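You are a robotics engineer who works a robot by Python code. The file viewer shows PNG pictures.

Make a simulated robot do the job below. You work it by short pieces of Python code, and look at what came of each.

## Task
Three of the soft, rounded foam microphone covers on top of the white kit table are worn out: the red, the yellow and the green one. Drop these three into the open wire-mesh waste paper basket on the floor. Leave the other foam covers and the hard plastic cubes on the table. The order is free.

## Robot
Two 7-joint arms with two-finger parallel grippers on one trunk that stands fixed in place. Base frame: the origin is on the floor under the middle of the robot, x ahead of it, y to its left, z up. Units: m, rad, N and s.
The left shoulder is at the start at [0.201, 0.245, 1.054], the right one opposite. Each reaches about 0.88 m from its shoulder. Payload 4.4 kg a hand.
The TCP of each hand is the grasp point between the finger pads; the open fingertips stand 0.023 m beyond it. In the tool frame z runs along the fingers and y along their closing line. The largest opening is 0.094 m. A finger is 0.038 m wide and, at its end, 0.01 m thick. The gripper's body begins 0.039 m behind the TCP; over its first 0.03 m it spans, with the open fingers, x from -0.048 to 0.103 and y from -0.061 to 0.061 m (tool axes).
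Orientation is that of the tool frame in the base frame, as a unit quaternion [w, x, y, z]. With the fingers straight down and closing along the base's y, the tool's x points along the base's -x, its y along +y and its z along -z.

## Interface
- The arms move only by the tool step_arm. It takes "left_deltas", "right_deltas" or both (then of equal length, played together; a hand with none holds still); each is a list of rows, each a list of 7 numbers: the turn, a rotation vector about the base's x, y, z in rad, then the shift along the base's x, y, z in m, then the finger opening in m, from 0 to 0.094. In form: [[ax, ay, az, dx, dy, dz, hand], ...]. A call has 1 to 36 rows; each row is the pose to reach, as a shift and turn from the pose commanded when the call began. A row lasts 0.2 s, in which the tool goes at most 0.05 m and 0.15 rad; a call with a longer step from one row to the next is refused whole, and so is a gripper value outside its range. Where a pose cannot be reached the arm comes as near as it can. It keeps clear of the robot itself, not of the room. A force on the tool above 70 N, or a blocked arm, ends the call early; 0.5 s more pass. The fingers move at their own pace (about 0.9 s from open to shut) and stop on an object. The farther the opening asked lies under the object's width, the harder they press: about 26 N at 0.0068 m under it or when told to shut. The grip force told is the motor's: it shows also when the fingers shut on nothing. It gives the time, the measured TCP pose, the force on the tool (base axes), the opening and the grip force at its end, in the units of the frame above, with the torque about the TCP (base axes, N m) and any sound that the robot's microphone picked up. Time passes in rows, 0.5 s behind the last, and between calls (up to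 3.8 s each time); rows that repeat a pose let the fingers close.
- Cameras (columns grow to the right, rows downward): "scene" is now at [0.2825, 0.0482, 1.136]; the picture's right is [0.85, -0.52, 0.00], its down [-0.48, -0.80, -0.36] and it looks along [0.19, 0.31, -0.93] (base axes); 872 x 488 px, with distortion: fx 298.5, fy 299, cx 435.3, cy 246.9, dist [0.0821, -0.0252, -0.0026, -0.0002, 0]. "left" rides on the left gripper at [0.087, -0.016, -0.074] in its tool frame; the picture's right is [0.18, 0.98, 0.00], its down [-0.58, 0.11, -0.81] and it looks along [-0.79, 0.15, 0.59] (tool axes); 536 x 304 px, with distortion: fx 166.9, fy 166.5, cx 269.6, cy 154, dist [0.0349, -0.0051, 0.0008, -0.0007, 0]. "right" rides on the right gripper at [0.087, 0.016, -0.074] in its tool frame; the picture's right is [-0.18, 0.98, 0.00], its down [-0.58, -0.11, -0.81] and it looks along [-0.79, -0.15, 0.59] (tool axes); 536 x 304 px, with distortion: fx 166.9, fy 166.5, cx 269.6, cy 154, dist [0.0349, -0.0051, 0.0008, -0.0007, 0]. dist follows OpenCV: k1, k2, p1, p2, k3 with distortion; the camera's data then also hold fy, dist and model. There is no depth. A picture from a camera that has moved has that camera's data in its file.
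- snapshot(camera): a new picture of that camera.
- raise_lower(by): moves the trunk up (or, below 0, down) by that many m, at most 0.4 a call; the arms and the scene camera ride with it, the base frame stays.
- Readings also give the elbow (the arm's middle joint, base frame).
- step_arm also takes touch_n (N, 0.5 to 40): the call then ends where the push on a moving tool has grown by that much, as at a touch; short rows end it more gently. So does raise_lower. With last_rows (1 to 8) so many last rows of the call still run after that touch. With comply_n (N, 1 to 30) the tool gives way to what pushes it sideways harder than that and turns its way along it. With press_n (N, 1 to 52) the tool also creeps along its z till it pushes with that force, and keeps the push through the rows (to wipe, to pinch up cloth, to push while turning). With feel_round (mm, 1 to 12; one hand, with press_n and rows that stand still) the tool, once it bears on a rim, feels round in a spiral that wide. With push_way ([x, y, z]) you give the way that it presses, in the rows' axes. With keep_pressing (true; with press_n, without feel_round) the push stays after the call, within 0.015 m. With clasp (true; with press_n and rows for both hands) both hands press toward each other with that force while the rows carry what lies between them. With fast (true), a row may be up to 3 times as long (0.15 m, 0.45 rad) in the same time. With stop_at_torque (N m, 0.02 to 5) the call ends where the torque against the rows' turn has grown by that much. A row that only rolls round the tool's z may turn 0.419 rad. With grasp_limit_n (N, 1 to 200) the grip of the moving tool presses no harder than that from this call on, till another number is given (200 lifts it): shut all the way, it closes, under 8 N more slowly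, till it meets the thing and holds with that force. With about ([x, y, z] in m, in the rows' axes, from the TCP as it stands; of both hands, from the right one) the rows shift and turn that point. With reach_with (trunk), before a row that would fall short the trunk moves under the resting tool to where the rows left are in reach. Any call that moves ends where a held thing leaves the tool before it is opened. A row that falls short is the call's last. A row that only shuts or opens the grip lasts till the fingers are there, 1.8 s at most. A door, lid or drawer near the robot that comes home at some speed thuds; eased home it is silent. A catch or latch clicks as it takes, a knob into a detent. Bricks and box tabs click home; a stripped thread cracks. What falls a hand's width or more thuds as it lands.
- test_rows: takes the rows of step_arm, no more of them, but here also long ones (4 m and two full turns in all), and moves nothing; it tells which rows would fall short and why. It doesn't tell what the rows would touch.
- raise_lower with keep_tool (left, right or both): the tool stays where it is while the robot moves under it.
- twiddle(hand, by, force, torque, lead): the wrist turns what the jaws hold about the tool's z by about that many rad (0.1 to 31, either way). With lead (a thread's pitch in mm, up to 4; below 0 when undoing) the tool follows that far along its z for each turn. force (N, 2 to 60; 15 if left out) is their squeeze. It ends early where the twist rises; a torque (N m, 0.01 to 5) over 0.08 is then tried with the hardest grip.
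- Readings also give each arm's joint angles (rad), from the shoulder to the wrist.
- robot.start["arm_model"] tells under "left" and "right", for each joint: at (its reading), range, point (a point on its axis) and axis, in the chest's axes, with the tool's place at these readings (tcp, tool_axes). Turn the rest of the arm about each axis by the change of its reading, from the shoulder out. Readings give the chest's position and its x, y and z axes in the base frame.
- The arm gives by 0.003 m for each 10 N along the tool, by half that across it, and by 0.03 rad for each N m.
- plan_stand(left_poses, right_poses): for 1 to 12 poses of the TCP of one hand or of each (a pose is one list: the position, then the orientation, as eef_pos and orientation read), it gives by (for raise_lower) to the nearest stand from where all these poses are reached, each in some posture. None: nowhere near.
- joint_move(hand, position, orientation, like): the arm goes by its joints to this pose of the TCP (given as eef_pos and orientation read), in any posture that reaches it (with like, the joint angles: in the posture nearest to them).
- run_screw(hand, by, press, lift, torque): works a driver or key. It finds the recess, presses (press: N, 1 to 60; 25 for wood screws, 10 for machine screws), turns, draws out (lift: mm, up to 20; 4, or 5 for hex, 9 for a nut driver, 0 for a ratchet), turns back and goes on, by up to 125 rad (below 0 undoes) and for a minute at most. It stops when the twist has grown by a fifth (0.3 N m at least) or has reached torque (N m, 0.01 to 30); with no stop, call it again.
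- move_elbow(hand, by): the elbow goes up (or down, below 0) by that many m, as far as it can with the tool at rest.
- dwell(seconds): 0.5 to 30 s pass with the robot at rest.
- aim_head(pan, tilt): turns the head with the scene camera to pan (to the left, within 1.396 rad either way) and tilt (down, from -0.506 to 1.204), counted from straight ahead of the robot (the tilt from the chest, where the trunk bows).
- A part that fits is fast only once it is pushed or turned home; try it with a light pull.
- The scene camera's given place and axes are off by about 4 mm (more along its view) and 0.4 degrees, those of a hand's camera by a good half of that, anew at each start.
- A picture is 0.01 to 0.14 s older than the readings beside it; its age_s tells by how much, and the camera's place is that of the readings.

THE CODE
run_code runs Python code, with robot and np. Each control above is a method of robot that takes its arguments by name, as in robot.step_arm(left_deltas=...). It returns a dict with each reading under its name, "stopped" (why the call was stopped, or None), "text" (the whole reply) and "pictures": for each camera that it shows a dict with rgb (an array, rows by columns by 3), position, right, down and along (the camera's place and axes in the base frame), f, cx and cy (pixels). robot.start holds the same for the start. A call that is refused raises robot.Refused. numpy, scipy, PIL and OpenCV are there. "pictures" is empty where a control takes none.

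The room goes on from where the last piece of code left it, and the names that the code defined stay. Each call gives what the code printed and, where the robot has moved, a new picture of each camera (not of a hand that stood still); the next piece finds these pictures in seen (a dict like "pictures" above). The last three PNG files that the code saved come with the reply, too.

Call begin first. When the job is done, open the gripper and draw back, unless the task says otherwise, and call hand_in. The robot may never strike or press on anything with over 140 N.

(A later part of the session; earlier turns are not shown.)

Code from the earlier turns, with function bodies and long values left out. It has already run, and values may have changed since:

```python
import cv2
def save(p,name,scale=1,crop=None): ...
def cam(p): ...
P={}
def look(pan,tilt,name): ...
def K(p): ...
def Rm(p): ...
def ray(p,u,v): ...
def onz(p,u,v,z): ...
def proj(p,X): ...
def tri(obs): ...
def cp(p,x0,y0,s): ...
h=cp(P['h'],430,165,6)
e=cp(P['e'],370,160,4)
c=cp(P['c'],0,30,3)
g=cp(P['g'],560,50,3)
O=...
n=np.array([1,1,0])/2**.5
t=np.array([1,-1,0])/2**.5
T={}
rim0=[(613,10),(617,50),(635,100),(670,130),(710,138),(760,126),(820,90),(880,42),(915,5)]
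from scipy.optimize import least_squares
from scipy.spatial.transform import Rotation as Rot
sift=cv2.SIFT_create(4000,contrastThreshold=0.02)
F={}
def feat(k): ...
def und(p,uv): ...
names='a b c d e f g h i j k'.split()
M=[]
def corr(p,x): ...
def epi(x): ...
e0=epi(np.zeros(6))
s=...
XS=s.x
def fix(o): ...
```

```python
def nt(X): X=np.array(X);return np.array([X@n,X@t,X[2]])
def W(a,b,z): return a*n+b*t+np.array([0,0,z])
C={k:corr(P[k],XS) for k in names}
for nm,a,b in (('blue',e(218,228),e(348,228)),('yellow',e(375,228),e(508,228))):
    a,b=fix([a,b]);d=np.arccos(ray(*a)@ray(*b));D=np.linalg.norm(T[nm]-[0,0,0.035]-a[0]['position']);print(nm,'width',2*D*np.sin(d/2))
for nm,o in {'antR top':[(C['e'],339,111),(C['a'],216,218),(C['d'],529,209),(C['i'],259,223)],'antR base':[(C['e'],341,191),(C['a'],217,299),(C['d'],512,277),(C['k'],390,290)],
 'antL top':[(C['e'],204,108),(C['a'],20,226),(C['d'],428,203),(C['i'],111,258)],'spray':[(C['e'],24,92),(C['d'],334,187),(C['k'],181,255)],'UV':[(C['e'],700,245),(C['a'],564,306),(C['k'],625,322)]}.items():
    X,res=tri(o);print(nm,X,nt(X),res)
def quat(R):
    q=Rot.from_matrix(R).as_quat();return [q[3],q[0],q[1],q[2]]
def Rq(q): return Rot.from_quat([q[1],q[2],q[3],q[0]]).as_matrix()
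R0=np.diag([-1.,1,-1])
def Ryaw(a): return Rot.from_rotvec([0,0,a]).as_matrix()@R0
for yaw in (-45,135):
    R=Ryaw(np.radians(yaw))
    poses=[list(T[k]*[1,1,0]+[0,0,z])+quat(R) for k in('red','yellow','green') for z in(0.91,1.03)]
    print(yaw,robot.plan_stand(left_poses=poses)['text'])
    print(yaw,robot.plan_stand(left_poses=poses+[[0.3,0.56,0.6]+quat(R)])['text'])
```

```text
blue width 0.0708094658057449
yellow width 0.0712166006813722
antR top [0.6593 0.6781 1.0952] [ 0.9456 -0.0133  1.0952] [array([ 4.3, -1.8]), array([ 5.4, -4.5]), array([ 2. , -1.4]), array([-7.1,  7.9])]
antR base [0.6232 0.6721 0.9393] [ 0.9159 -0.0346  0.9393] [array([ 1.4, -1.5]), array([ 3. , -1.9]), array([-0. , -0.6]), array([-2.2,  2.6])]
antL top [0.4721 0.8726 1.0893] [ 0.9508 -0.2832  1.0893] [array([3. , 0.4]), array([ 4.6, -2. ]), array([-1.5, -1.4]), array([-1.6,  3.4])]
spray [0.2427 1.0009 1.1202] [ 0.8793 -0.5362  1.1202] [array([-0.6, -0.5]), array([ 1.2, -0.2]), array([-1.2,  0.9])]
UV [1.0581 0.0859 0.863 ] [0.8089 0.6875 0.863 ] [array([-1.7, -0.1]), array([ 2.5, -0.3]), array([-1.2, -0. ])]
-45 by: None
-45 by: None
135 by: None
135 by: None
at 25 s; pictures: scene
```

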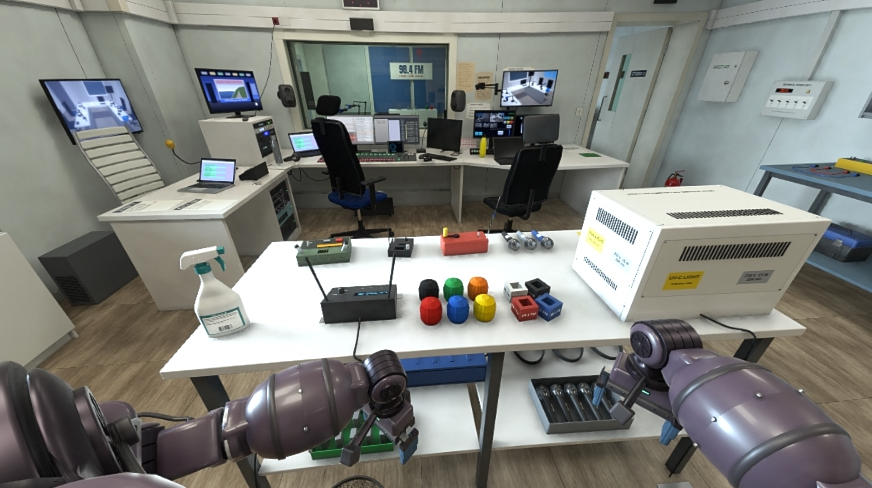

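```python
def Rlean(yaw,ln=0,lt=0):
    # ln: fingers point outward along n ; lt: fingers point along +t
    return Rot.from_rotvec(np.radians(ln)*t).as_matrix()@Rot.from_rotvec(-np.radians(lt)*n).as_matrix()@Ryaw(np.radians(yaw))
print(Rlean(-45,10,0)[:,2],Rlean(-45,0,10)[:,2])
for k in('red','yellow','green'):
  for yaw in(-45,135):
    for ln in(0,10):
        R=Rlean(yaw,ln)
        print(k,yaw,ln,[robot.plan_stand(left_poses=[list(T[k]*[1,1,0]+[0,0,z])+quat(R)])['text'] for z in(0.91,1.03)])
for z in (0.45,0.5,0.55,0.6):
    print(z,robot.plan_stand(left_poses=[[0.3,0.56,z]+quat(Rlean(-45))])['text'])
```

```text
[ 0.1228  0.1228 -0.9848] [ 0.1228 -0.1228 -0.9848]
red -45 0 ['by: -0.3', 'by: -0.3']
red -45 10 ['by: -0.3', 'by: -0.3']
red 135 0 ['by: -0.3', 'by: -0.3']
red 135 10 ['by: -0.3', 'by: -0.3']
yellow -45 0 ['by: -0.3', 'by: -0.3']
yellow -45 10 ['by: -0.3', 'by: -0.3']
yellow 135 0 ['by: -0.3', 'by: -0.3']
yellow 135 10 ['by: -0.3', 'by: -0.3']
green -45 0 ['by: None', 'by: None']
green -45 10 ['by: -0.3', 'by: -0.3']
green 135 0 ['by: None', 'by: None']
green 135 10 ['by: -0.3', 'by: -0.3']
0.45 by: -0.3
0.5 by: -0.3
0.55 by: -0.2
0.6 by: -0.2
at 25 s; pictures: scene
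```

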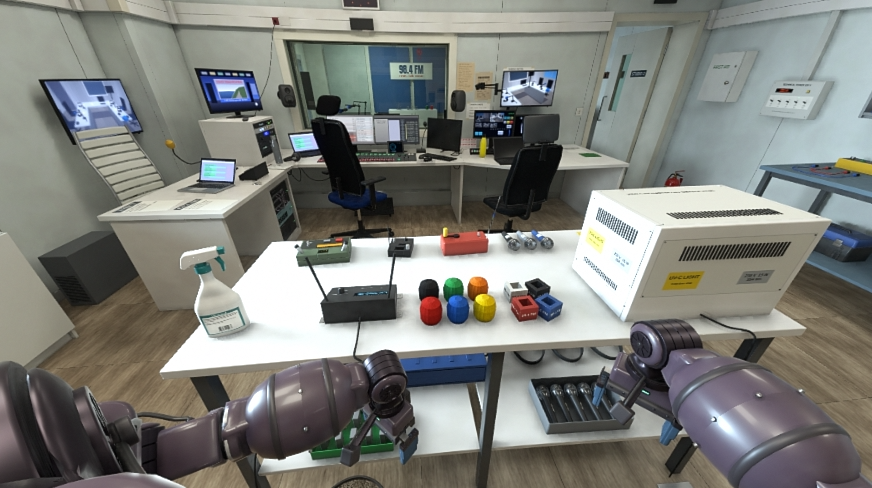

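```python
AM=robot.start['arm_model']['left']
def fk(q,S):
    cp_=np.array(S['chest position']);CA=np.array(S['chest axes']).T
    R=np.eye(3);p=np.zeros(3);pts=[]
    for i in range(7):
        a=np.array(AM['axis'][i]);a/=np.linalg.norm(a);o=np.array(AM['point'][i])
        pts.append(R@o+p)
        Ri=Rot.from_rotvec(a*(q[i]-AM['at'][i])).as_matrix()
        p=p+R@(o-Ri@o);R=R@Ri
    tcp=R@np.array(AM['tcp'])+p;TR=R@np.array(AM['tool_axes']).T
    return cp_+CA@tcp,CA@TR,np.array([cp_+CA@x for x in pts])
S=robot.dwell(seconds=0.5)
print(fk(S['left_joint angles'],S))
def pose(): return np.array(S['left_eef_pos']),Rq(S['left_orientation'])
def rows_to(way,grip,step=0.035,ang=0.11,hold=0):
    p0,R0_=pose();rows=[];pa,Ra=p0,R0_
    for pb,Rb in way:
        pb=pa if pb is None else np.array(pb,float);Rb=Ra if Rb is None else Rb
        rv=Rot.from_matrix(Rb@Ra.T).as_rotvec()
        N=max(1,int(np.ceil(max(np.linalg.norm(pb-pa)/step,np.linalg.norm(rv)/ang))))
        for i in range(1,N+1):
            f=i/N;R=Rot.from_rotvec(rv*f).as_matrix()@Ra
            rows.append([float(x) for x in list(Rot.from_matrix(R@R0_.T).as_rotvec())+list(pa+(pb-pa)*f-p0)+[grip]])
        pa,Ra=pb,Rb
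    return rows+[rows[-1]]*hold
def show():
    print('stopped',S['stopped'],'| tcp',S['left_eef_pos'],'nt',nt(S['left_eef_pos']),'z-axis',pose()[1][:,2],'\nF',S['left_wrist_force'],'w',S['left_gripper_width'],'g',S['left_grasp_force'],'q',S['left_joint angles'],'elbow',S['left_elbow'],'chest',S['chest position'])
    for l in S['text'].split('\n'):
        if not any(l.startswith(x) for x in('left_','right_','chest','head','trunk','t:')): print('  >',l)
def go(way,grip,step=0.035,ang=0.11,hold=0,**kw):
    global S
    S=robot.step_arm(left_deltas=rows_to(way,grip,step,ang,hold),**kw);show();return S
def test(way,grip=0.08,**kw): print(robot.test_rows(left_deltas=rows_to(way,grip,**kw))['text'])
Rlook=Rot.from_rotvec([0,np.radians(35),0]).as_matrix()@R0
way=[([0.29,0.48,0.86],Rlook)]
test(way)
```

```text
(array([0.3628, 0.3774, 0.8868]), array([[-0.9999, -0.0005, -0.0008],
       [-0.0005,  1.    , -0.0043],
       [ 0.0008, -0.0042, -0.9999]]), array([[0.05  , 0.1717, 1.3652],
       [0.0476, 0.2457, 1.3653],
       [0.0369, 0.3242, 1.2858],
       [0.0414, 0.5017, 1.0905],
       [0.1491, 0.475 , 1.0606],
       [0.3629, 0.3781, 1.0488],
       [0.3629, 0.3778, 0.9938]]))
every row is in reach
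at 25 s; pictures: scene
```

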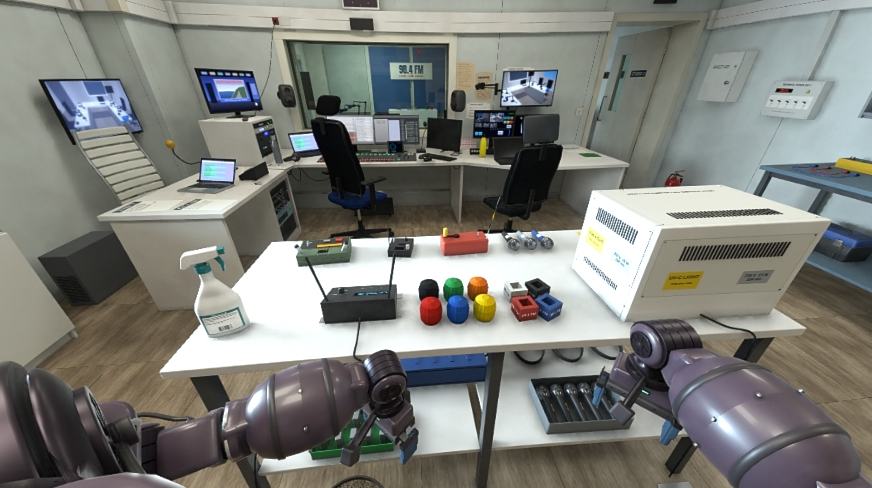

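```python
go(way,0.094)
P['l2']=robot.snapshot(camera='left')['pictures']['left'];save(P['l2'],'l2.png',2);print(cam(P['l2']))
```

```text
stopped None | tcp [0.2892, 0.4805, 0.8611] nt [ 0.5443 -0.1353  0.8611] z-axis [-0.5775  0.0013 -0.8164] 
F [0.2, -0.1, 1.2] w 0.094 g 0.1 q [-0.031, 0.923, -0.408, 1.574, 1.021, -1.819, 0.244] elbow [0.0692, 0.5376, 1.1296] chest [0.03, -0.0003, 1.3672]
  > left joints allow a turn about the tool's z of: [3.316, -2.793]
{'position': array([0.2606, 0.4646, 0.9711]), 'right': array([-0.1518,  0.9825,  0.1077]), 'down': array([0.9396, 0.1097, 0.3243]), 'along': array([ 0.3068,  0.1504, -0.9398]), 'f': 166.9, 'cx': 269.6, 'cy': 154.0, 'fy': 166.5, 'dist': array([ 0.0349, -0.0051,  0.0008, -0.0007,  0.    ]), 'model': 'radial', 'age_s': 0.048}
at 27 s; pictures: scene, left, l2.png
```

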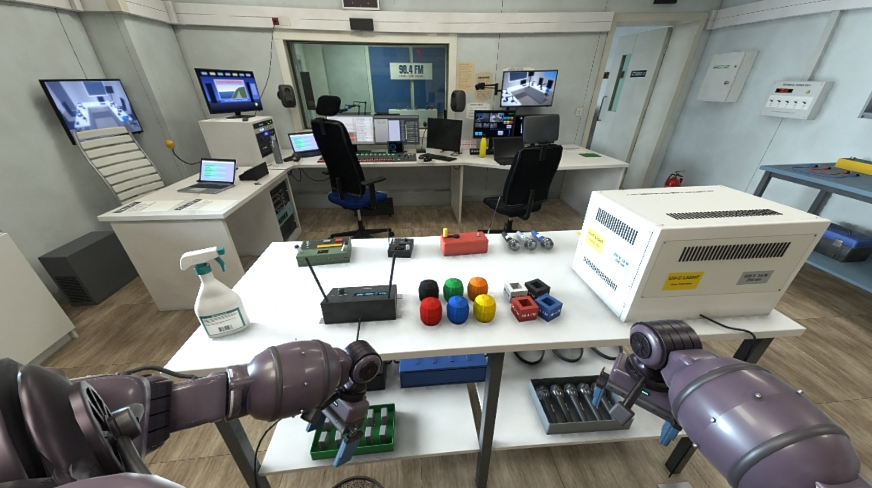

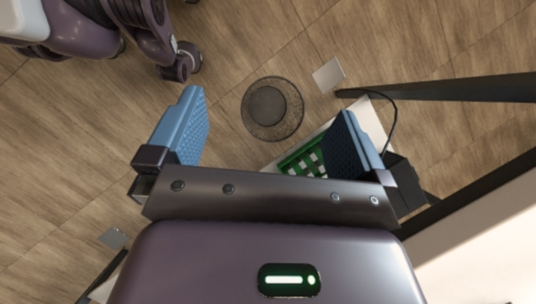

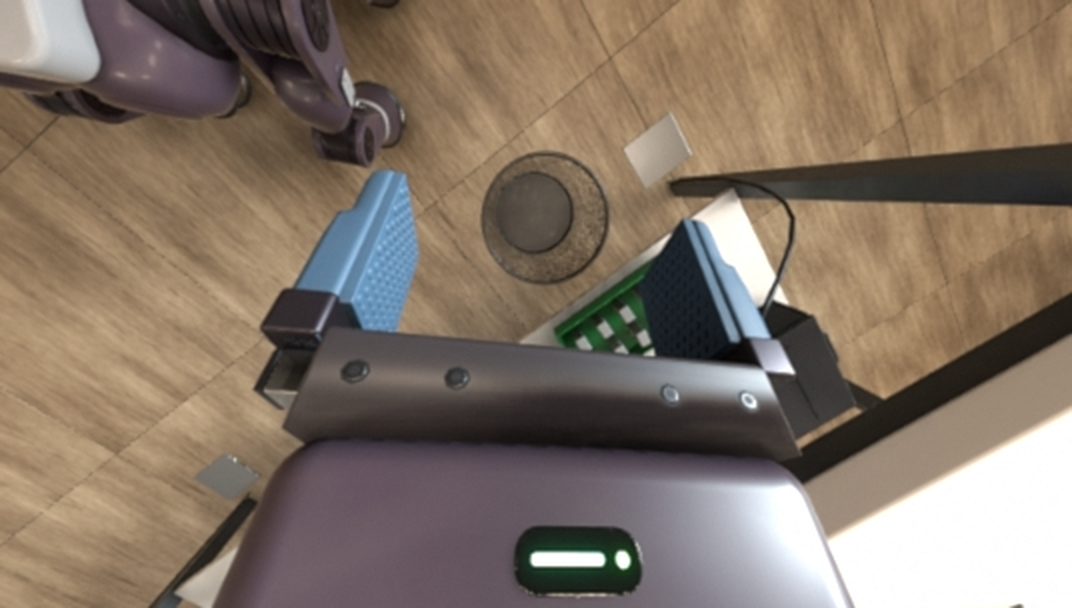

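```python
print('bottom',onz(P['l2'],534/2,212/2,0.005), np.linalg.norm(onz(P['l2'],495/2,212/2,0.005)-onz(P['l2'],573/2,212/2,0.005)))
rim2=[(483,217),(607,217),(545,153),(545,281)]
def rr(x):
    out=[]
    for p,L in((P['l0'],rim0),(P['l2'],rim2),(P['l1'],[(655,38),(610,17),(720,12)])):
        for u,v in L: out.append(np.linalg.norm(onz(p,u/2,v/2,x[2])[:2]-x[:2])-x[3])
    return out
s=least_squares(rr,[0.3,0.56,0.28,0.13]);print(s.x,np.round(s.fun,3));B=s.x;print(nt(B[:3]))
lo=np.array(AM['range'])[:,0];hi=np.array(AM['range'])[:,1]
S0=robot.start
def ik(p,R,q0,Sx,w=0.01):
    def f(q):
        a,b,_=fk(q,Sx);return np.r_[a-p,0.3*Rot.from_matrix(b@R.T).as_rotvec(),w*(q-q0)]
    s=least_squares(f,np.clip(q0,lo+.051,hi-.051),bounds=(lo+.05,hi-.05));return s.x,np.linalg.norm(s.fun[:6])
for yaw in(-45,135):
  for k,ln in(('red',0),('yellow',0),('green',0),('green',5),('green',10)):
    q0=np.array([1.3,0.7,-1.0,1.0,1.0,-1.4,0.5+(0 if yaw<0 else -2.5)])
    q,er=ik(T[k]*[1,1,0]+[0,0,0.91],Rlean(yaw,ln),q0,S0,0.003)
    pts=fk(q,S0)[2];print(yaw,k,ln,q.round(2),round(er,4),'elbow',nt(pts[3]),'wrist',nt(pts[5]))
```

```text
bottom [0.2969 0.5614 0.005 ] 0.21848881427021508
[0.303  0.5605 0.2791 0.1274] [ 0.001  0.     0.001  0.001  0.002  0.001 -0.003 -0.     0.001 -0.002
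 -0.    -0.    -0.005 -0.001  0.001  0.003]
[ 0.6106 -0.182   0.2791]
-45 red 0 [ 1.26  1.77 -0.71  1.57  1.73 -1.45 -0.57] 0.0001 elbow [ 0.6637 -0.1757  1.1093] wrist [0.8745 0.0973 1.072 ]
-45 yellow 0 [ 1.57  1.29 -0.67  1.33  1.39 -1.74 -0.43] 0.0 elbow [ 0.7055 -0.0316  1.0179] wrist [0.8748 0.2664 1.072 ]
-45 green 0 [ 1.6   1.34 -0.68  1.    1.37 -1.71 -0.78] 0.0001 elbow [ 0.7061 -0.0412  1.0319] wrist [0.9689 0.1818 1.072 ]
-45 green 5 [ 1.56  1.37 -0.69  1.08  1.35 -1.64 -0.73] 0.0001 elbow [ 0.7045 -0.0556  1.0341] wrist [0.9547 0.1818 1.0714]
-45 green 10 [ 1.54  1.41 -0.7   1.16  1.31 -1.57 -0.68] 0.0001 elbow [ 0.7027 -0.0685  1.0372] wrist [0.9407 0.1818 1.0696]
135 red 0 [ 2.8   1.75 -2.52  1.93  1.41 -1.1  -2.95] 0.1473 elbow [ 0.6596 -0.1486  1.1824] wrist [0.7628 0.1456 1.03  ]
135 yellow 0 [ 2.36  1.49 -1.92  1.72  1.57 -1.19 -2.95] 0.1219 elbow [ 0.6944 -0.0451  1.1637] wrist [0.7722 0.2737 1.0512]
135 green 0 [ 2.68  1.5  -2.52  1.66  1.48 -0.87 -2.95] 0.176 elbow [ 0.6798 -0.0599  1.2042] wrist [0.82   0.1989 1.0205]
135 green 5 [ 2.67  1.49 -2.52  1.65  1.42 -0.86 -2.95] 0.158 elbow [ 0.6805 -0.0581  1.2029] wrist [0.8238 0.1979 1.0177]
135 green 10 [ 2.66  1.49 -2.52  1.64  1.36 -0.84 -2.95] 0.1398 elbow [ 0.6811 -0.0569  1.2018] wrist [0.8276 0.1967 1.0157]
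at 27 s; pictures: none, as the robot has not moved
```

```python
p=P['l2'];tp,TR=pose()
def toolpt(u,v,x=0.019):
    d=TR.T@ray(p,u,v);o=TR.T@(p['position']-tp);return o+d*(x-o[0])/d[0]
for u,v in[(405,174),(377,171),(352,210),(337,213),(295,285),(338,296),(280,290),(263,328),(322,332),(688,220),(705,222),(735,268),(770,340),(738,342),(793,373)]:
    print((u,v),toolpt(u/2,v/2))
save(P['e'],'e2.png',4,(190,95,390,240));save(P['k'],'k2.png',5,(295,235,445,335));save(P['d'],'d2.png',4,(410,195,610,340))
```

```text
(405, 174) [ 0.019  -0.0462  0.0241]
(377, 171) [ 0.019  -0.0543  0.0232]
(352, 210) [ 0.019  -0.0556  0.0038]
(337, 213) [ 0.019  -0.0587  0.0017]
(295, 285) [ 0.019  -0.059  -0.0239]
(338, 296) [ 0.019  -0.0496 -0.0257]
(280, 290) [ 0.019  -0.0612 -0.0257]
(263, 328) [ 0.019  -0.0602 -0.0356]
(322, 332) [ 0.019  -0.0494 -0.0353]
(688, 220) [0.019  0.0516 0.024 ]
(705, 222) [0.019  0.0583 0.0244]
(735, 268) [0.019  0.062  0.0022]
(770, 340) [ 0.019   0.0622 -0.025 ]
(738, 342) [ 0.019   0.0518 -0.0268]
(793, 373) [ 0.019   0.0643 -0.0347]
at 27 s; pictures: e2.png, k2.png, d2.png
```

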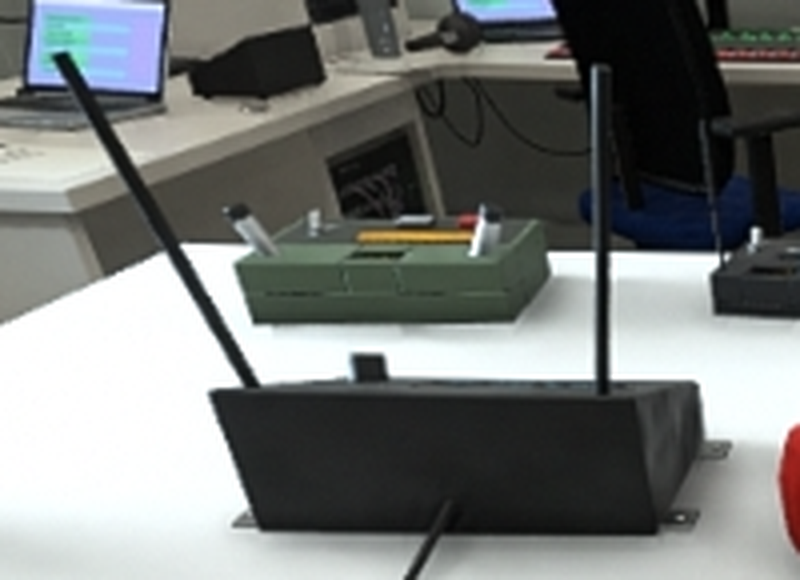

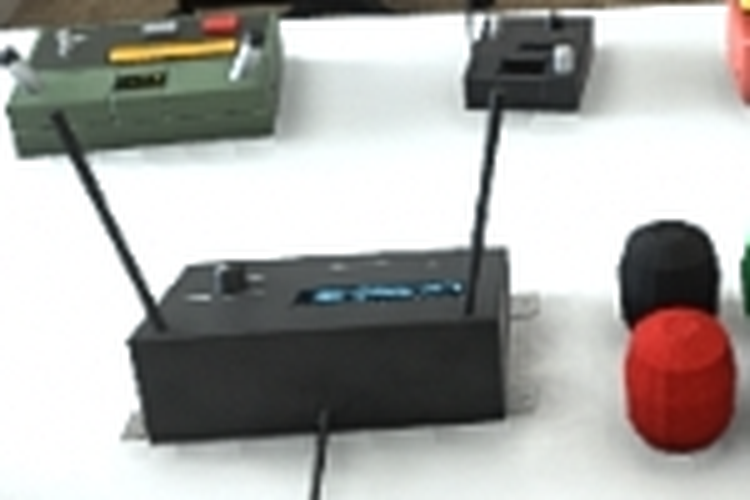

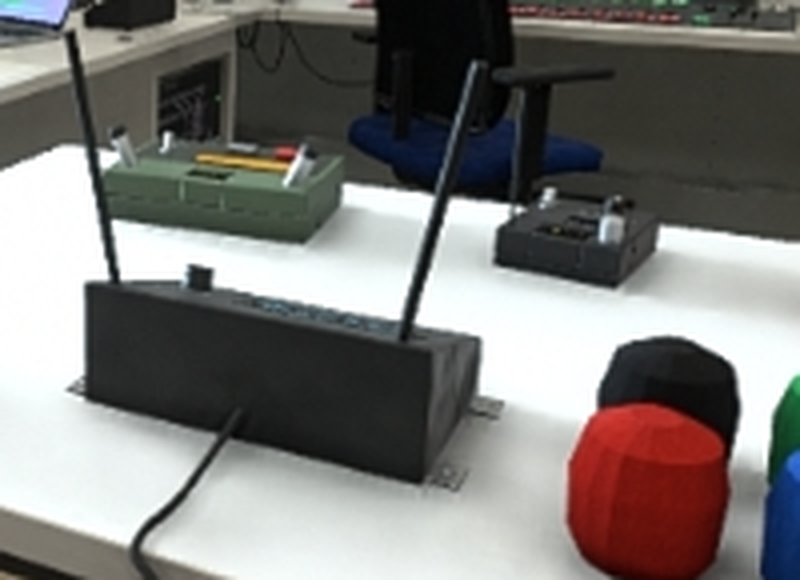

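```python
e2=cp(C['e'],190,95,4);k2=cp(C['k'],295,235,5);d2=cp(C['d'],410,195,4)
for nm,o in {'top':[e2(601,66),k2(498,92),d2(478,63)],'base':[e2(602,392),k2(470,314),d2(406,338)],'box':[e2(635,398),k2(503,318),d2(430,350)],'topL':[e2(62,55),k2(57,113),d2(70,33)]}.items():
    X,res=tri(o);print(nm,nt(X),res)
way=[([0.45,0.33,1.03],Rlean(-45))]
test(way)
```

```text
top [ 0.8841 -0.003   1.0996] [array([-0.3,  0.1]), array([ 0. , -0.1]), array([ 0.3, -0. ])]
base [ 0.8847 -0.0295  0.9448] [array([ 0.3, -0.3]), array([ 0.2, -0.1]), array([-0.6,  0.2])]
box [ 0.8777 -0.0114  0.9445] [array([-0.2, -0.3]), array([-0.5,  0.3]), array([0.9, 0.1])]
topL [ 0.8845 -0.241   1.098 ] [array([-0.1,  0.1]), array([-0.,  0.]), array([ 0.1, -0.1])]
every row is in reach
at 27 s; pictures: scene
```

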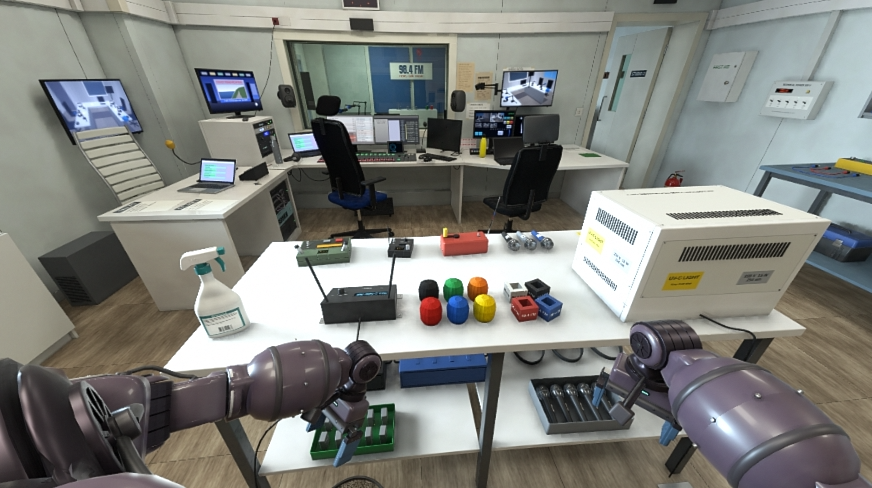

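```python
way=[([0.45,0.36,0.98],Rlean(40)),([0.6,0.35,1.0],Rlean(135))]
rows=rows_to(way,0.094);print(len(rows))
tr=robot.test_rows(left_deltas=rows)['text'];print(tr)
if 'every row' in tr: go(way,0.094)
```

```text
25
every row is in reach
stopped None | tcp [0.5993, 0.3503, 0.9992] nt [0.6715 0.1761 0.9992] z-axis [-0.0063  0.0005 -1.    ] 
F [0.4, 0.0, 0.1] w 0.094 g 0.1 q [0.494, 0.445, -0.072, 1.415, 0.483, -1.874, 2.499] elbow [0.2629, 0.3838, 1.0895] chest [0.0307, -0.0003, 1.3668]
  > left joints allow a turn about the tool's z of: [5.934, -1.047]
at 32 s; pictures: scene, left
```

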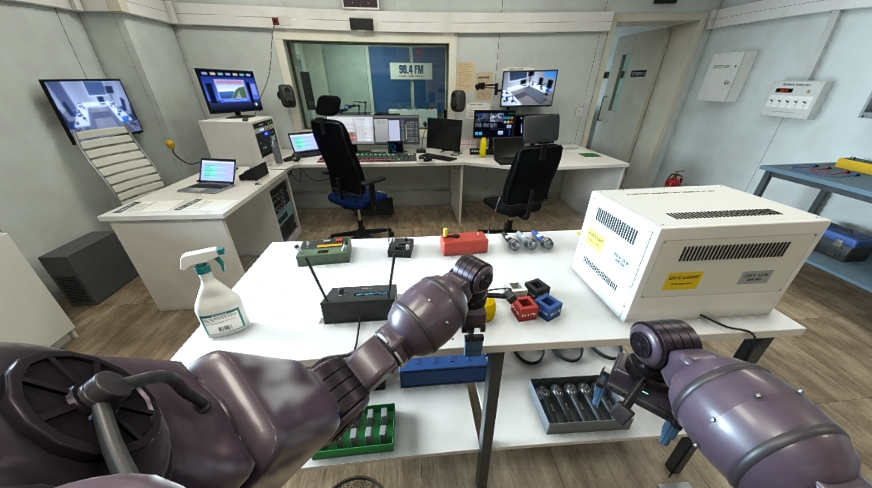

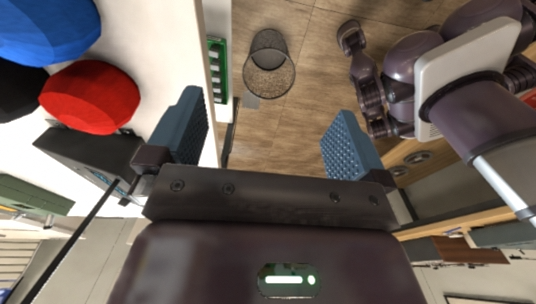

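```python
P['l3']=seen['left']
for b in(-0.15,-0.1):
    S=robot.raise_lower(by=b,keep_tool='left');show();print(S['right_eef_pos'],S['right_elbow'],S['chest axes'],S['trunk travel left (down, up)'])
    if S['stopped']: break
```

```text
stopped None | tcp [0.6011, 0.3494, 1.0012] nt [0.6721 0.178  1.0012] z-axis [-0.0037  0.0015 -1.    ] 
F [-0.4, -0.1, 0.5] w 0.094 g 0.1 q [0.726, 0.869, -0.244, 1.752, 1.045, -2.009, 2.906] elbow [0.3136, 0.4924, 1.0313] chest [0.0691, -0.0, 1.216]
[0.6403, 0.0196, 0.8411] [0.38, -0.2057, 0.9625] [[0.9882, 0.0, -0.1533], [0.0, 1.0, 0.0], [0.1533, 0.0, 0.9882]] [-0.225, 0.163]
stopped None | tcp [0.6012, 0.3498, 1.0013] nt [0.6725 0.1778 1.0013] z-axis [-0.0037  0.0015 -1.    ] 
F [-0.1, 0.4, 0.1] w 0.094 g 0.1 q [0.803, 0.988, -0.248, 1.841, 1.182, -2.007, 2.998] elbow [0.332, 0.5206, 1.0259] chest [0.0904, -0.0002, 1.1868]
  > left hand out of reach, approached as far as the arm can: row 1
[0.6404, 0.0196, 0.8097] [0.3863, -0.2126, 0.9158] [[0.9729, 0.0, -0.2313], [0.0, 1.0, 0.0], [0.2313, 0.0, 0.9729]] [-0.194, 0.194]
at 36 s; pictures: scene, right
```

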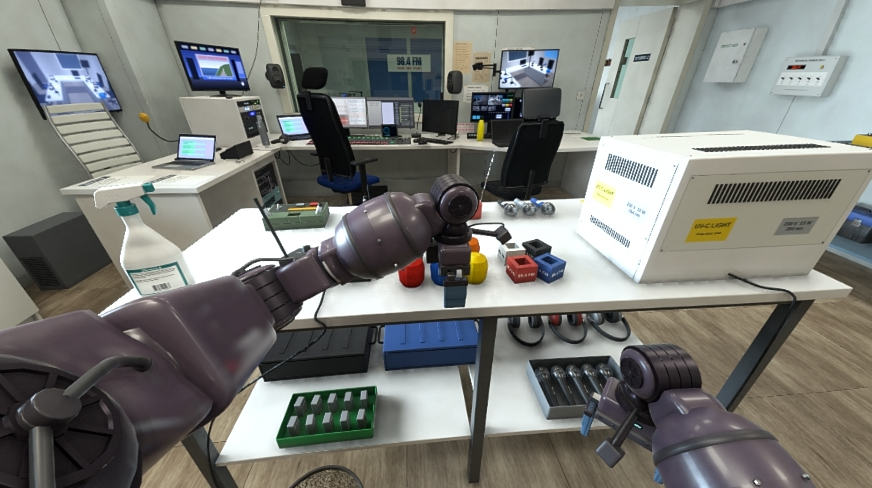

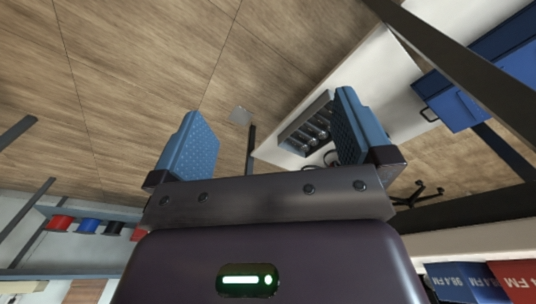

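```python
A0,A1=W(0.8847,-0.0295,0.945),W(0.8841,-0.003,1.10)
ant=np.linspace(A0,A1,12)
def clear(pts):
    el,wr=pts[3],pts[5];L=np.linalg.norm(wr-el);best=9
    for s_ in np.linspace(0,L,30):
        x=wr+(el-wr)*s_/L;rad=0.048 if s_<0.06 else 0.062
        best=min(best,np.linalg.norm(ant-x,axis=1).min()-rad)
    return best
def ikz(p,R,q0,Sx,ez):
    def f(q):
        a,b,pts=fk(q,Sx);return np.r_[a-p,0.3*Rot.from_matrix(b@R.T).as_rotvec(),0.05*(pts[3][2]-ez),0.0005*(q-q0)]
    s=least_squares(f,np.clip(q0,lo+.021,hi-.021),bounds=(lo+.02,hi-.02));return s.x,np.linalg.norm(s.fun[:6])
qn=np.array(S['left_joint angles'])
for nm,Sx in(('now',S),('low',S0)):
  for k in('red','yellow','green'):
    for z in(0.91,1.02):
      for ez in(1.05,1.15,1.22):
        q,er=ikz(T[k]*[1,1,0]+[0,0,z],Rlean(135),qn,Sx,ez);pts=fk(q,Sx)[2]
        print(nm,k,z,q.round(2),round(er,3),'elbow',nt(pts[3]).round(2),'clr',round(clear(pts),3))
```

```text
now red 0.91 [ 0.88  1.02 -0.3   1.09  1.05 -1.68  2.35] 0.0 elbow [ 0.61 -0.13  1.05] clr 0.026
now red 0.91 [ 1.16  1.27 -1.07  1.11  1.58 -1.35  2.44] 0.0 elbow [ 0.63 -0.14  1.15] clr 0.018
now red 0.91 [ 1.53  1.31 -1.77  1.11  1.96 -1.1   2.39] 0.0 elbow [ 0.64 -0.11  1.22] clr 0.02
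now red 1.02 [ 0.96  0.97 -0.03  1.16  0.86 -1.99  2.3 ] 0.0 elbow [ 0.62 -0.1   1.06] clr 0.042
now red 1.02 [ 1.1   1.27 -0.64  1.17  1.39 -1.68  2.45] 0.0 elbow [ 0.63 -0.15  1.15] clr 0.046
now red 1.02 [ 1.4   1.4  -1.23  1.18  1.7  -1.45  2.45] 0.0 elbow [ 0.63 -0.15  1.22] clr 0.056
now yellow 0.91 [ 1.27  0.52  0.23  0.56  0.19 -1.68  2.14] 0.0 elbow [0.58 0.09 1.06] clr 0.175
now yellow 0.91 [ 1.49  0.84 -1.42  0.56  1.74 -1.34  2.37] 0.0 elbow [0.62 0.05 1.15] clr 0.149
now yellow 0.91 [ 1.76  0.74 -2.53  0.56  2.79 -1.11  2.18] 0.0 elbow [0.6  0.09 1.2 ] clr 0.171
now yellow 1.02 [ 1.37  0.53  0.35  0.69  0.05 -1.91  2.1 ] 0.0 elbow [0.58 0.1  1.1 ] clr 0.181
now yellow 1.02 [ 1.43  0.86 -0.71  0.69  1.16 -1.7   2.41] 0.0 elbow [0.62 0.03 1.15] clr 0.151
now yellow 1.02 [ 1.67  0.96 -1.54  0.7   1.83 -1.45  2.43] 0.0 elbow [0.63 0.03 1.22] clr 0.162
now green 0.91 [ 1.47  0.81 -1.37  0.17  1.77 -1.34  2.01] 0.032 elbow [0.61 0.05 1.13] clr 0.083
now green 0.91 [ 1.47  0.81 -1.41  0.18  1.8  -1.33  2.01] 0.032 elbow [0.61 0.05 1.13] clr 0.083
now green 0.91 [ 1.47  0.81 -1.45  0.18  1.84 -1.33  2.01] 0.032 elbow [0.61 0.05 1.13] clr 0.083
now green 1.02 [ 1.61  0.86 -1.32  0.17  1.67 -1.5   2.01] 0.023 elbow [0.62 0.06 1.19] clr 0.106
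now green 1.02 [ 1.61  0.86 -1.35  0.17  1.7  -1.5   2.01] 0.023 elbow [0.62 0.06 1.19] clr 0.106
now green 1.02 [ 1.61  0.86 -1.39  0.18  1.73 -1.5   2.01] 0.023 elbow [0.62 0.06 1.19] clr 0.106
low red 0.91 [ 0.93  1.61 -0.19  1.55  1.56 -1.64  2.59] 0.0 elbow [ 0.67 -0.18  1.05] clr 0.009
low red 0.91 [ 1.95  1.82 -1.51  1.59  1.8  -1.35  2.56] 0.0 elbow [ 0.66 -0.17  1.14] clr 0.01
low red 0.91 [ 2.85  1.75 -2.55  1.57  1.9  -1.21  2.51] 0.0 elbow [ 0.66 -0.15  1.19] clr 0.011
low red 1.02 [ 1.12  1.56 -0.04  1.5   1.5  -1.97  2.58] 0.0 elbow [ 0.68 -0.16  1.05] clr 0.022
low red 1.02 [ 1.73  1.83 -0.98  1.53  1.79 -1.66  2.56] 0.0 elbow [ 0.66 -0.17  1.15] clr 0.04
low red 1.02 [ 2.95  1.82 -2.32  1.52  1.85 -1.54  2.52] 0.0 elbow [ 0.65 -0.17  1.19] clr 0.048
low yellow 0.91 [ 1.69  1.36 -0.9   1.33  1.51 -1.64  2.73] 0.0 elbow [ 0.71 -0.04  1.05] clr 0.08
low yellow 0.91 [ 2.26  1.43 -1.81  1.34  1.87 -1.33  2.69] 0.0 elbow [ 0.7  -0.02  1.15] clr 0.086
low yellow 0.91 [ 2.65  1.29 -2.48  1.33  2.23 -1.09  2.56] 0.0 elbow [0.68 0.02 1.22] clr 0.122
low yellow 1.02 [ 1.73  1.27 -0.56  1.27  1.35 -1.98  2.69] 0.0 elbow [ 0.71 -0.01  1.05] clr 0.086
low yellow 1.02 [ 2.2   1.45 -1.41  1.29  1.76 -1.65  2.7 ] 0.0 elbow [ 0.7  -0.03  1.15] clr 0.094
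low yellow 1.02 [ 2.64  1.4  -2.12  1.28  2.04 -1.43  2.62] 0.0 elbow [ 0.68 -0.02  1.22] clr 0.128
low green 0.91 [ 1.66  1.38 -0.84  1.    1.47 -1.65  2.37] 0.0 elbow [ 0.71 -0.04  1.05] clr 0.027
low green 0.91 [ 2.28  1.43 -1.99  1.01  2.04 -1.31  2.31] 0.0 elbow [ 0.7  -0.03  1.15] clr 0.033
low green 0.91 [ 2.53  1.31 -2.55  0.99  2.4  -1.16  2.19] 0.0 elbow [0.69 0.01 1.19] clr 0.055
low green 1.02 [ 1.73  1.28 -0.43  0.92  1.13 -1.99  2.29] 0.0 elbow [ 0.71 -0.01  1.05] clr 0.037
low green 1.02 [ 2.21  1.46 -1.5   0.94  1.77 -1.66  2.34] 0.0 elbow [ 0.7  -0.03  1.15] clr 0.049
low green 1.02 [ 2.66  1.37 -2.39  0.93  2.24 -1.42  2.23] 0.0 elbow [ 0.68 -0.01  1.21] clr 0.083
at 36 s; pictures: none, as the robot has not moved
```

```python
RG=Rlean(135)
Y=T['yellow']*[1,1,0]
way=[(W(0.76,0.24,0.995),Rlean(130)),(Y+[0,0,0.995],RG)]
test(way+[(Y+[0,0,0.908],RG)])
tr=robot.test_rows(left_deltas=rows_to(way,0.082))['text'];print(tr)
if 'every row' in tr: go(way,0.082,step=0.025,hold=2)
P['l4']=robot.snapshot(camera='left')['pictures']['left'];save(P['l4'],'l4.png',2)
```

```text
every row is in reach
every row is in reach
stopped None | tcp [0.8042, 0.4312, 0.9937] nt [0.8736 0.2638 0.9937] z-axis [-0.0037  0.0015 -1.    ] 
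F [-0.6, -0.1, 0.0] w 0.082 g 0.0 q [1.375, 0.824, -0.614, 0.684, 1.066, -1.696, 2.393] elbow [0.4606, 0.4146, 1.1303] chest [0.0904, -0.0, 1.1866]
  > left joints allow a turn about the tool's z of: [5.411, -0.698]
at 39 s; pictures: scene, left, l4.png
```

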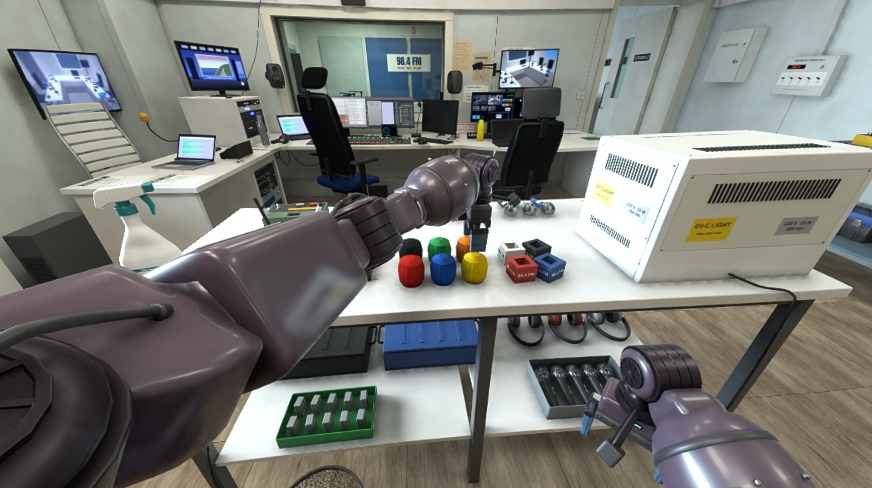

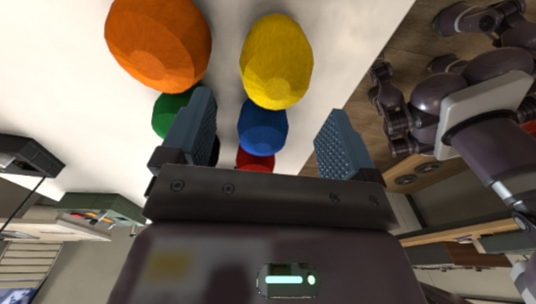

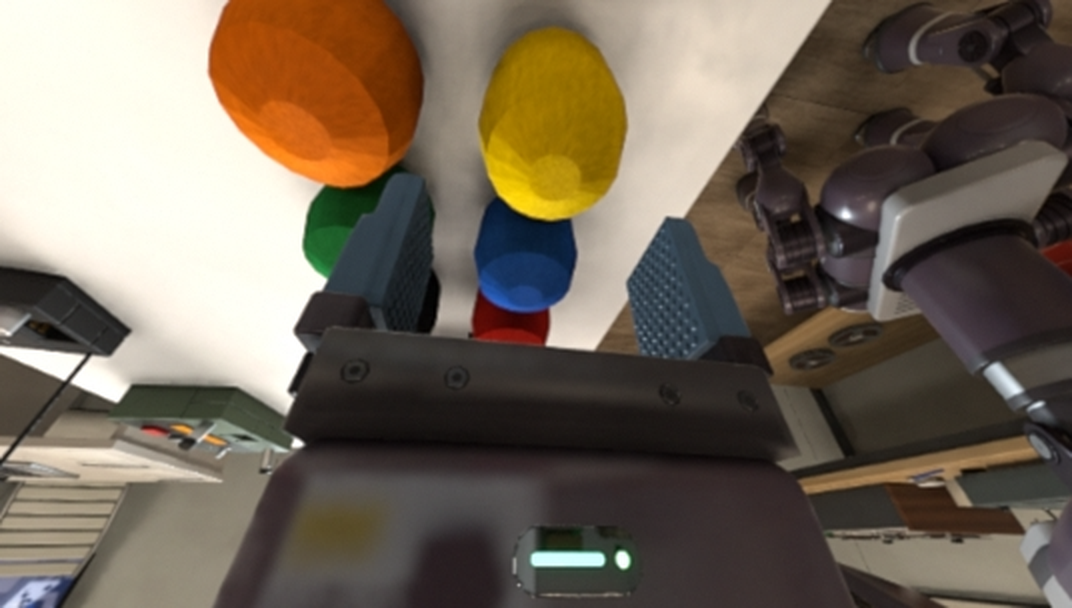

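```python
l4=cp(P['l4'],0,0,2);l3=cp(P['l3'],0,0,1)
for k,uv in(('yellow',(555,177)),('orange',(298,131)),('blue',(524,296))):
    X=onz(*l4(*uv),0.937);print(k,nt(X),nt(T[k]))
    X,res=tri(fix(O[k])+[l4(*uv)]*3);print('   ',nt(X),res[-1])
p=P['l4'];tp,TR=pose()
for u,v in[(422,179),(667,218)]: print(toolpt(u/2,v/2))
```

```text
yellow [0.8698 0.2721 0.937 ] [0.8749 0.2664 0.9361]
    [0.8707 0.2679 0.9363] [-2.1  3.7]
orange [0.968  0.2715 0.937 ] [0.9709 0.2658 0.9373]
    [0.9709 0.2674 0.9356] [-1.4  3.6]
blue [0.8703 0.1889 0.937 ] [0.8745 0.1814 0.9358]
    [0.8708 0.1826 0.9355] [-1.1  2. ]
[ 0.019  -0.0431  0.025 ]
[0.019  0.0419 0.0253]
at 39 s; pictures: none, as the robot has not moved
```

```python
go([(W(0.872,0.269,0.97),RG)],0.084,step=0.02,hold=1)
go([(W(0.872,0.269,0.91),RG)],0.084,step=0.01,touch_n=4)
P['l5']=robot.snapshot(camera='left')['pictures']['left'];save(P['l5'],'l5.png',2)
save(robot.snapshot(camera='scene')['pictures']['scene'],'s.png',4,(370,180,590,310))
```

```text
stopped None | tcp [0.8081, 0.4261, 0.9687] nt [0.8727 0.2701 0.9687] z-axis [ 0.0029 -0.0034 -1.    ] 
F [0.0, 0.5, -0.9] w 0.0841 g 0.0 q [1.356, 0.796, -0.613, 0.654, 1.056, -1.651, 2.375] elbow [0.4623, 0.4075, 1.1175] chest [0.0905, -0.0004, 1.1866]
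  > left joints allow a turn about the tool's z of: [5.411, -0.698]
stopped None | tcp [0.8068, 0.4269, 0.9103] nt [0.8724 0.2686 0.9103] z-axis [-0.004  0.006 -1.   ] 
F [-0.4, -0.3, -0.2] w 0.0841 g 0.0 q [1.311, 0.74, -0.614, 0.576, 1.026, -1.557, 2.34] elbow [0.4654, 0.3954, 1.0951] chest [0.0906, -0.0003, 1.1866]
  > left joints allow a turn about the tool's z of: [5.411, -0.698]
at 43 s; pictures: scene, left, l5.png, s.png
```

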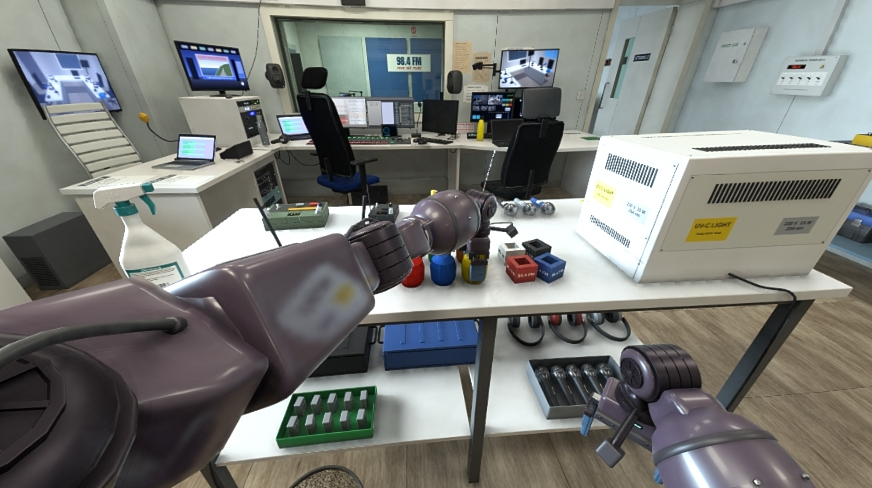

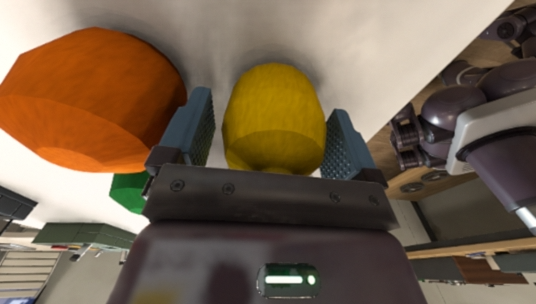

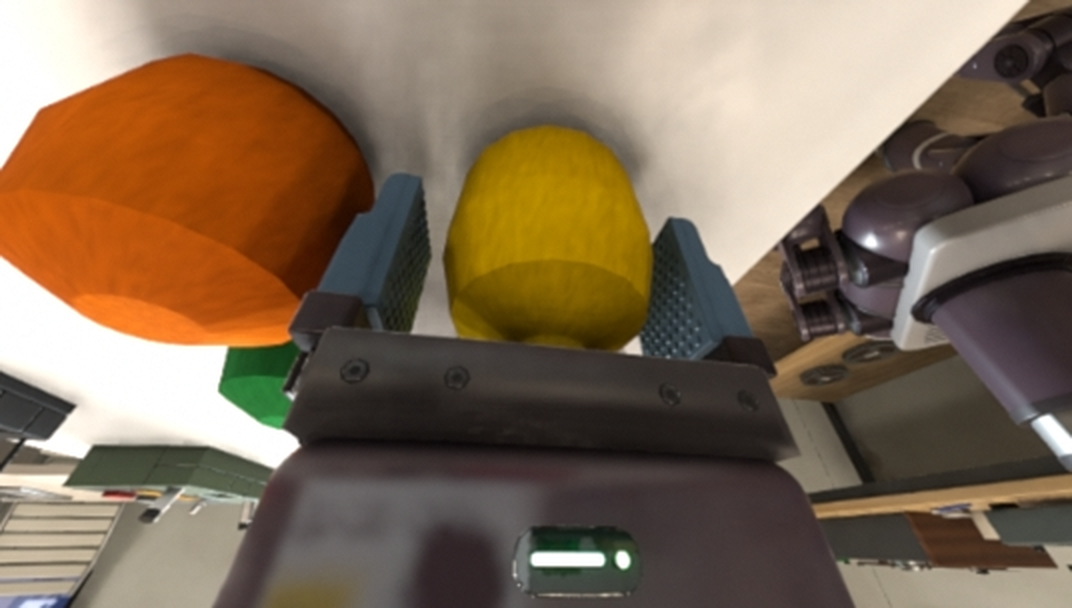

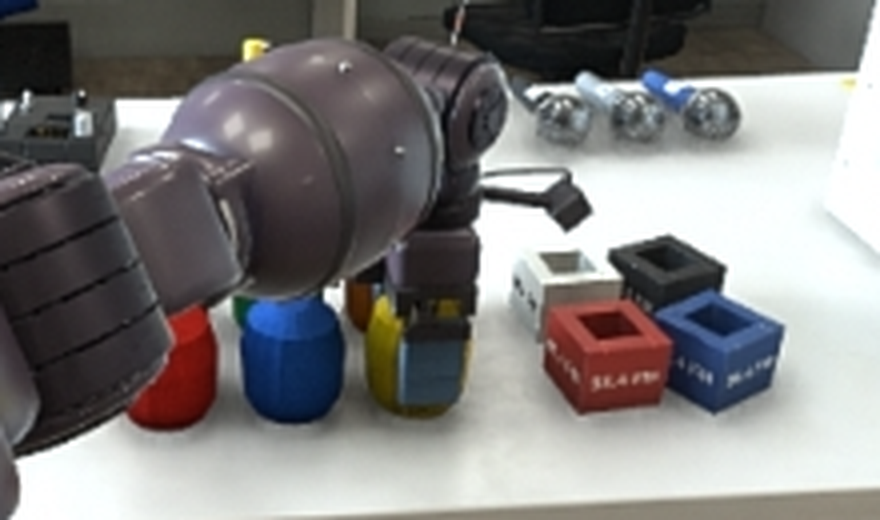

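```python
go([(W(0.8715,0.2695,0.908),RG)],0.084)
go([(None,None)],0.0,hold=5,grasp_limit_n=12)
if 0.04<S['left_gripper_width']<0.08:
    go([(pose()[0]+[0,0,0.1],RG)],0.0,step=0.015,hold=1)
save(robot.snapshot(camera='scene')['pictures']['scene'],'s.png',4,(370,180,590,310))
```

```text
stopped None | tcp [0.8087, 0.4249, 0.9079] nt [0.8723 0.2714 0.9079] z-axis [ 0.0011 -0.0026 -1.    ] 
F [-0.7, 0.1, -0.7] w 0.0841 g 0.0 q [1.311, 0.735, -0.609, 0.569, 1.028, -1.548, 2.346] elbow [0.4621, 0.3938, 1.0948] chest [0.0906, -0.0003, 1.1865]
  > left joints allow a turn about the tool's z of: [5.411, -0.698]
stopped None | tcp [0.8064, 0.4243, 0.9077] nt [0.8702 0.2702 0.9077] z-axis [ 0.0011 -0.0026 -1.    ] 
F [-0.9, 0.4, 2.3] w 0.0497 g 10.3 q [1.307, 0.737, -0.609, 0.576, 1.028, -1.55, 2.349] elbow [0.463, 0.3951, 1.0922] chest [0.0903, -0.0003, 1.1866]
  > left joints allow a turn about the tool's z of: [5.411, -0.698]
stopped None | tcp [0.8087, 0.4236, 1.0087] nt [0.8714 0.2723 1.0087] z-axis [ 0.0037 -0.0015 -1.    ] 
F [-0.1, -0.1, 0.2] w 0.0483 g 10.0 q [1.396, 0.829, -0.621, 0.703, 1.08, -1.712, 2.412] elbow [0.4629, 0.413, 1.1344] chest [0.0907, 0.0017, 1.1858]
  > left joints allow a turn about the tool's z of: [5.411, -0.524]
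at 51 s; pictures: scene, left, s.png
```

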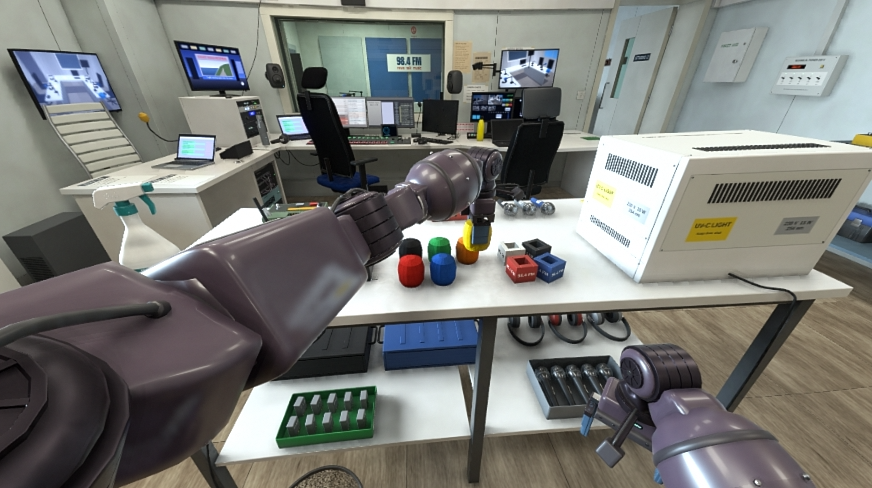

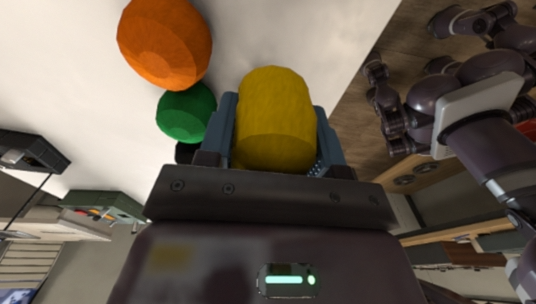

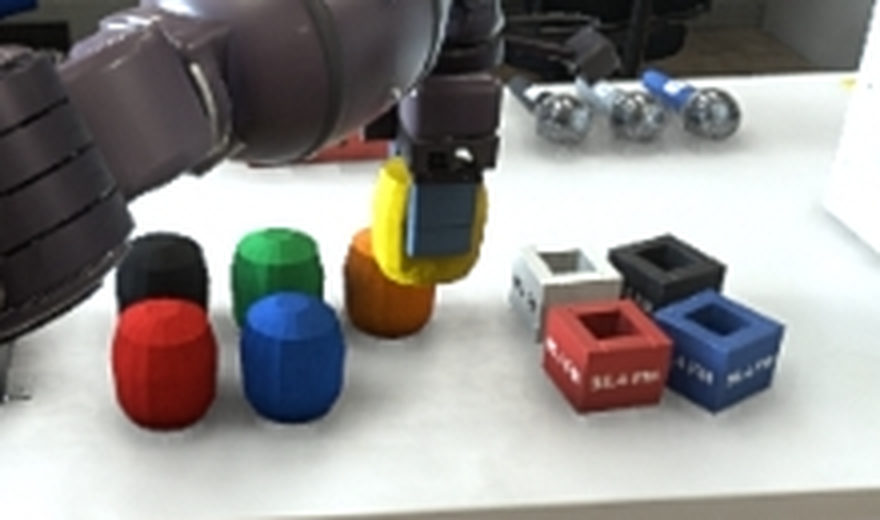

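```python
RB=Rlean(30)
BX=np.array([0.301,0.560,0])
way1=[(W(0.74,0.25,1.0),Rlean(110)),(W(0.62,0.16,0.95),Rlean(60)),(W(0.59,0.05,0.78),RB)]
way2=[(BX+[0,0,0.62],RB),(BX+[0,0,0.46],RB)]
test(way1+way2,step=0.1,ang=0.3)
tr=robot.test_rows(left_deltas=rows_to(way1,0.0))['text'];print(tr)
if 'every row' in tr: go(way1,0.0,step=0.03,hold=1)
```

```text
every row is in reach
every row is in reach
stopped None | tcp [0.4518, 0.3807, 0.7801] nt [0.5887 0.0503 0.7801] z-axis [ 0.0014  0.0024 -1.    ] 
F [0.3, -0.1, 0.6] w 0.0483 g 10.4 q [0.41, 1.302, -0.695, 2.04, 1.063, -1.251, 1.309] elbow [0.2045, 0.591, 1.0653] chest [0.0911, 0.0017, 1.1854]
  > left joints allow a turn about the tool's z of: [4.538, -2.443]
at 55 s; pictures: scene, left
```

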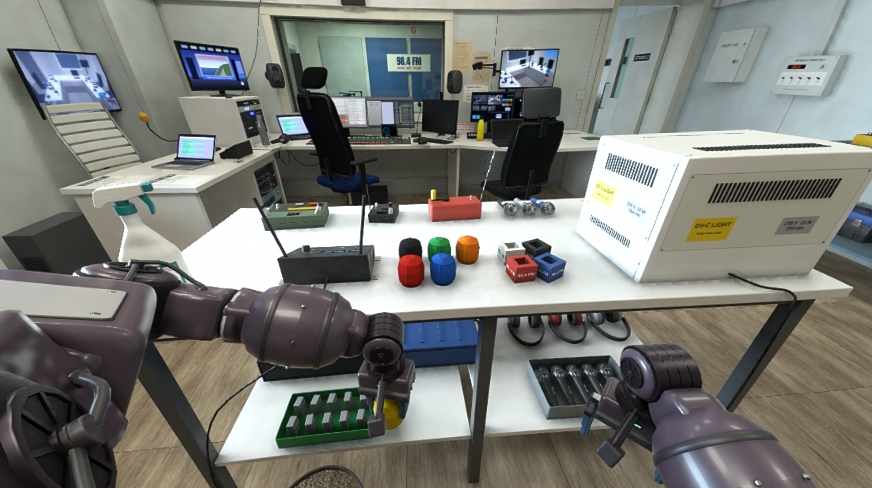

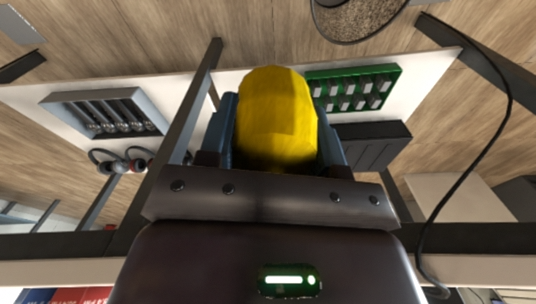

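```python
robot.aim_head(pan=1.0,tilt=0.7)
go(way2,0.0,step=0.03,hold=1)
test([(BX+[0,0,0.42],RB)]);test([(BX+[0,0,0.38],RB)])
```

```text
stopped None | tcp [0.3001, 0.5615, 0.4603] nt [ 0.6092 -0.1848  0.4603] z-axis [-0.0025  0.0014 -1.    ] 
F [0.6, -0.3, 0.2] w 0.0483 g 10.4 q [0.201, 0.909, -0.871, 0.965, 1.257, -0.517, 0.473] elbow [0.1392, 0.5242, 0.9315] chest [0.0918, -0.0016, 1.1853]
  > left joints allow a turn about the tool's z of: [3.491, -3.491]
every row is in reach
left hand would fall short: row 3 (row 3: the arm is stretched; short by 0.015 m and 0.0 rad; the last pose is in reach with the trunk moved by -0.1 m; with reach_with the robot looks for a place from which the rows are in reach)
at 60 s; pictures: scene, left
```

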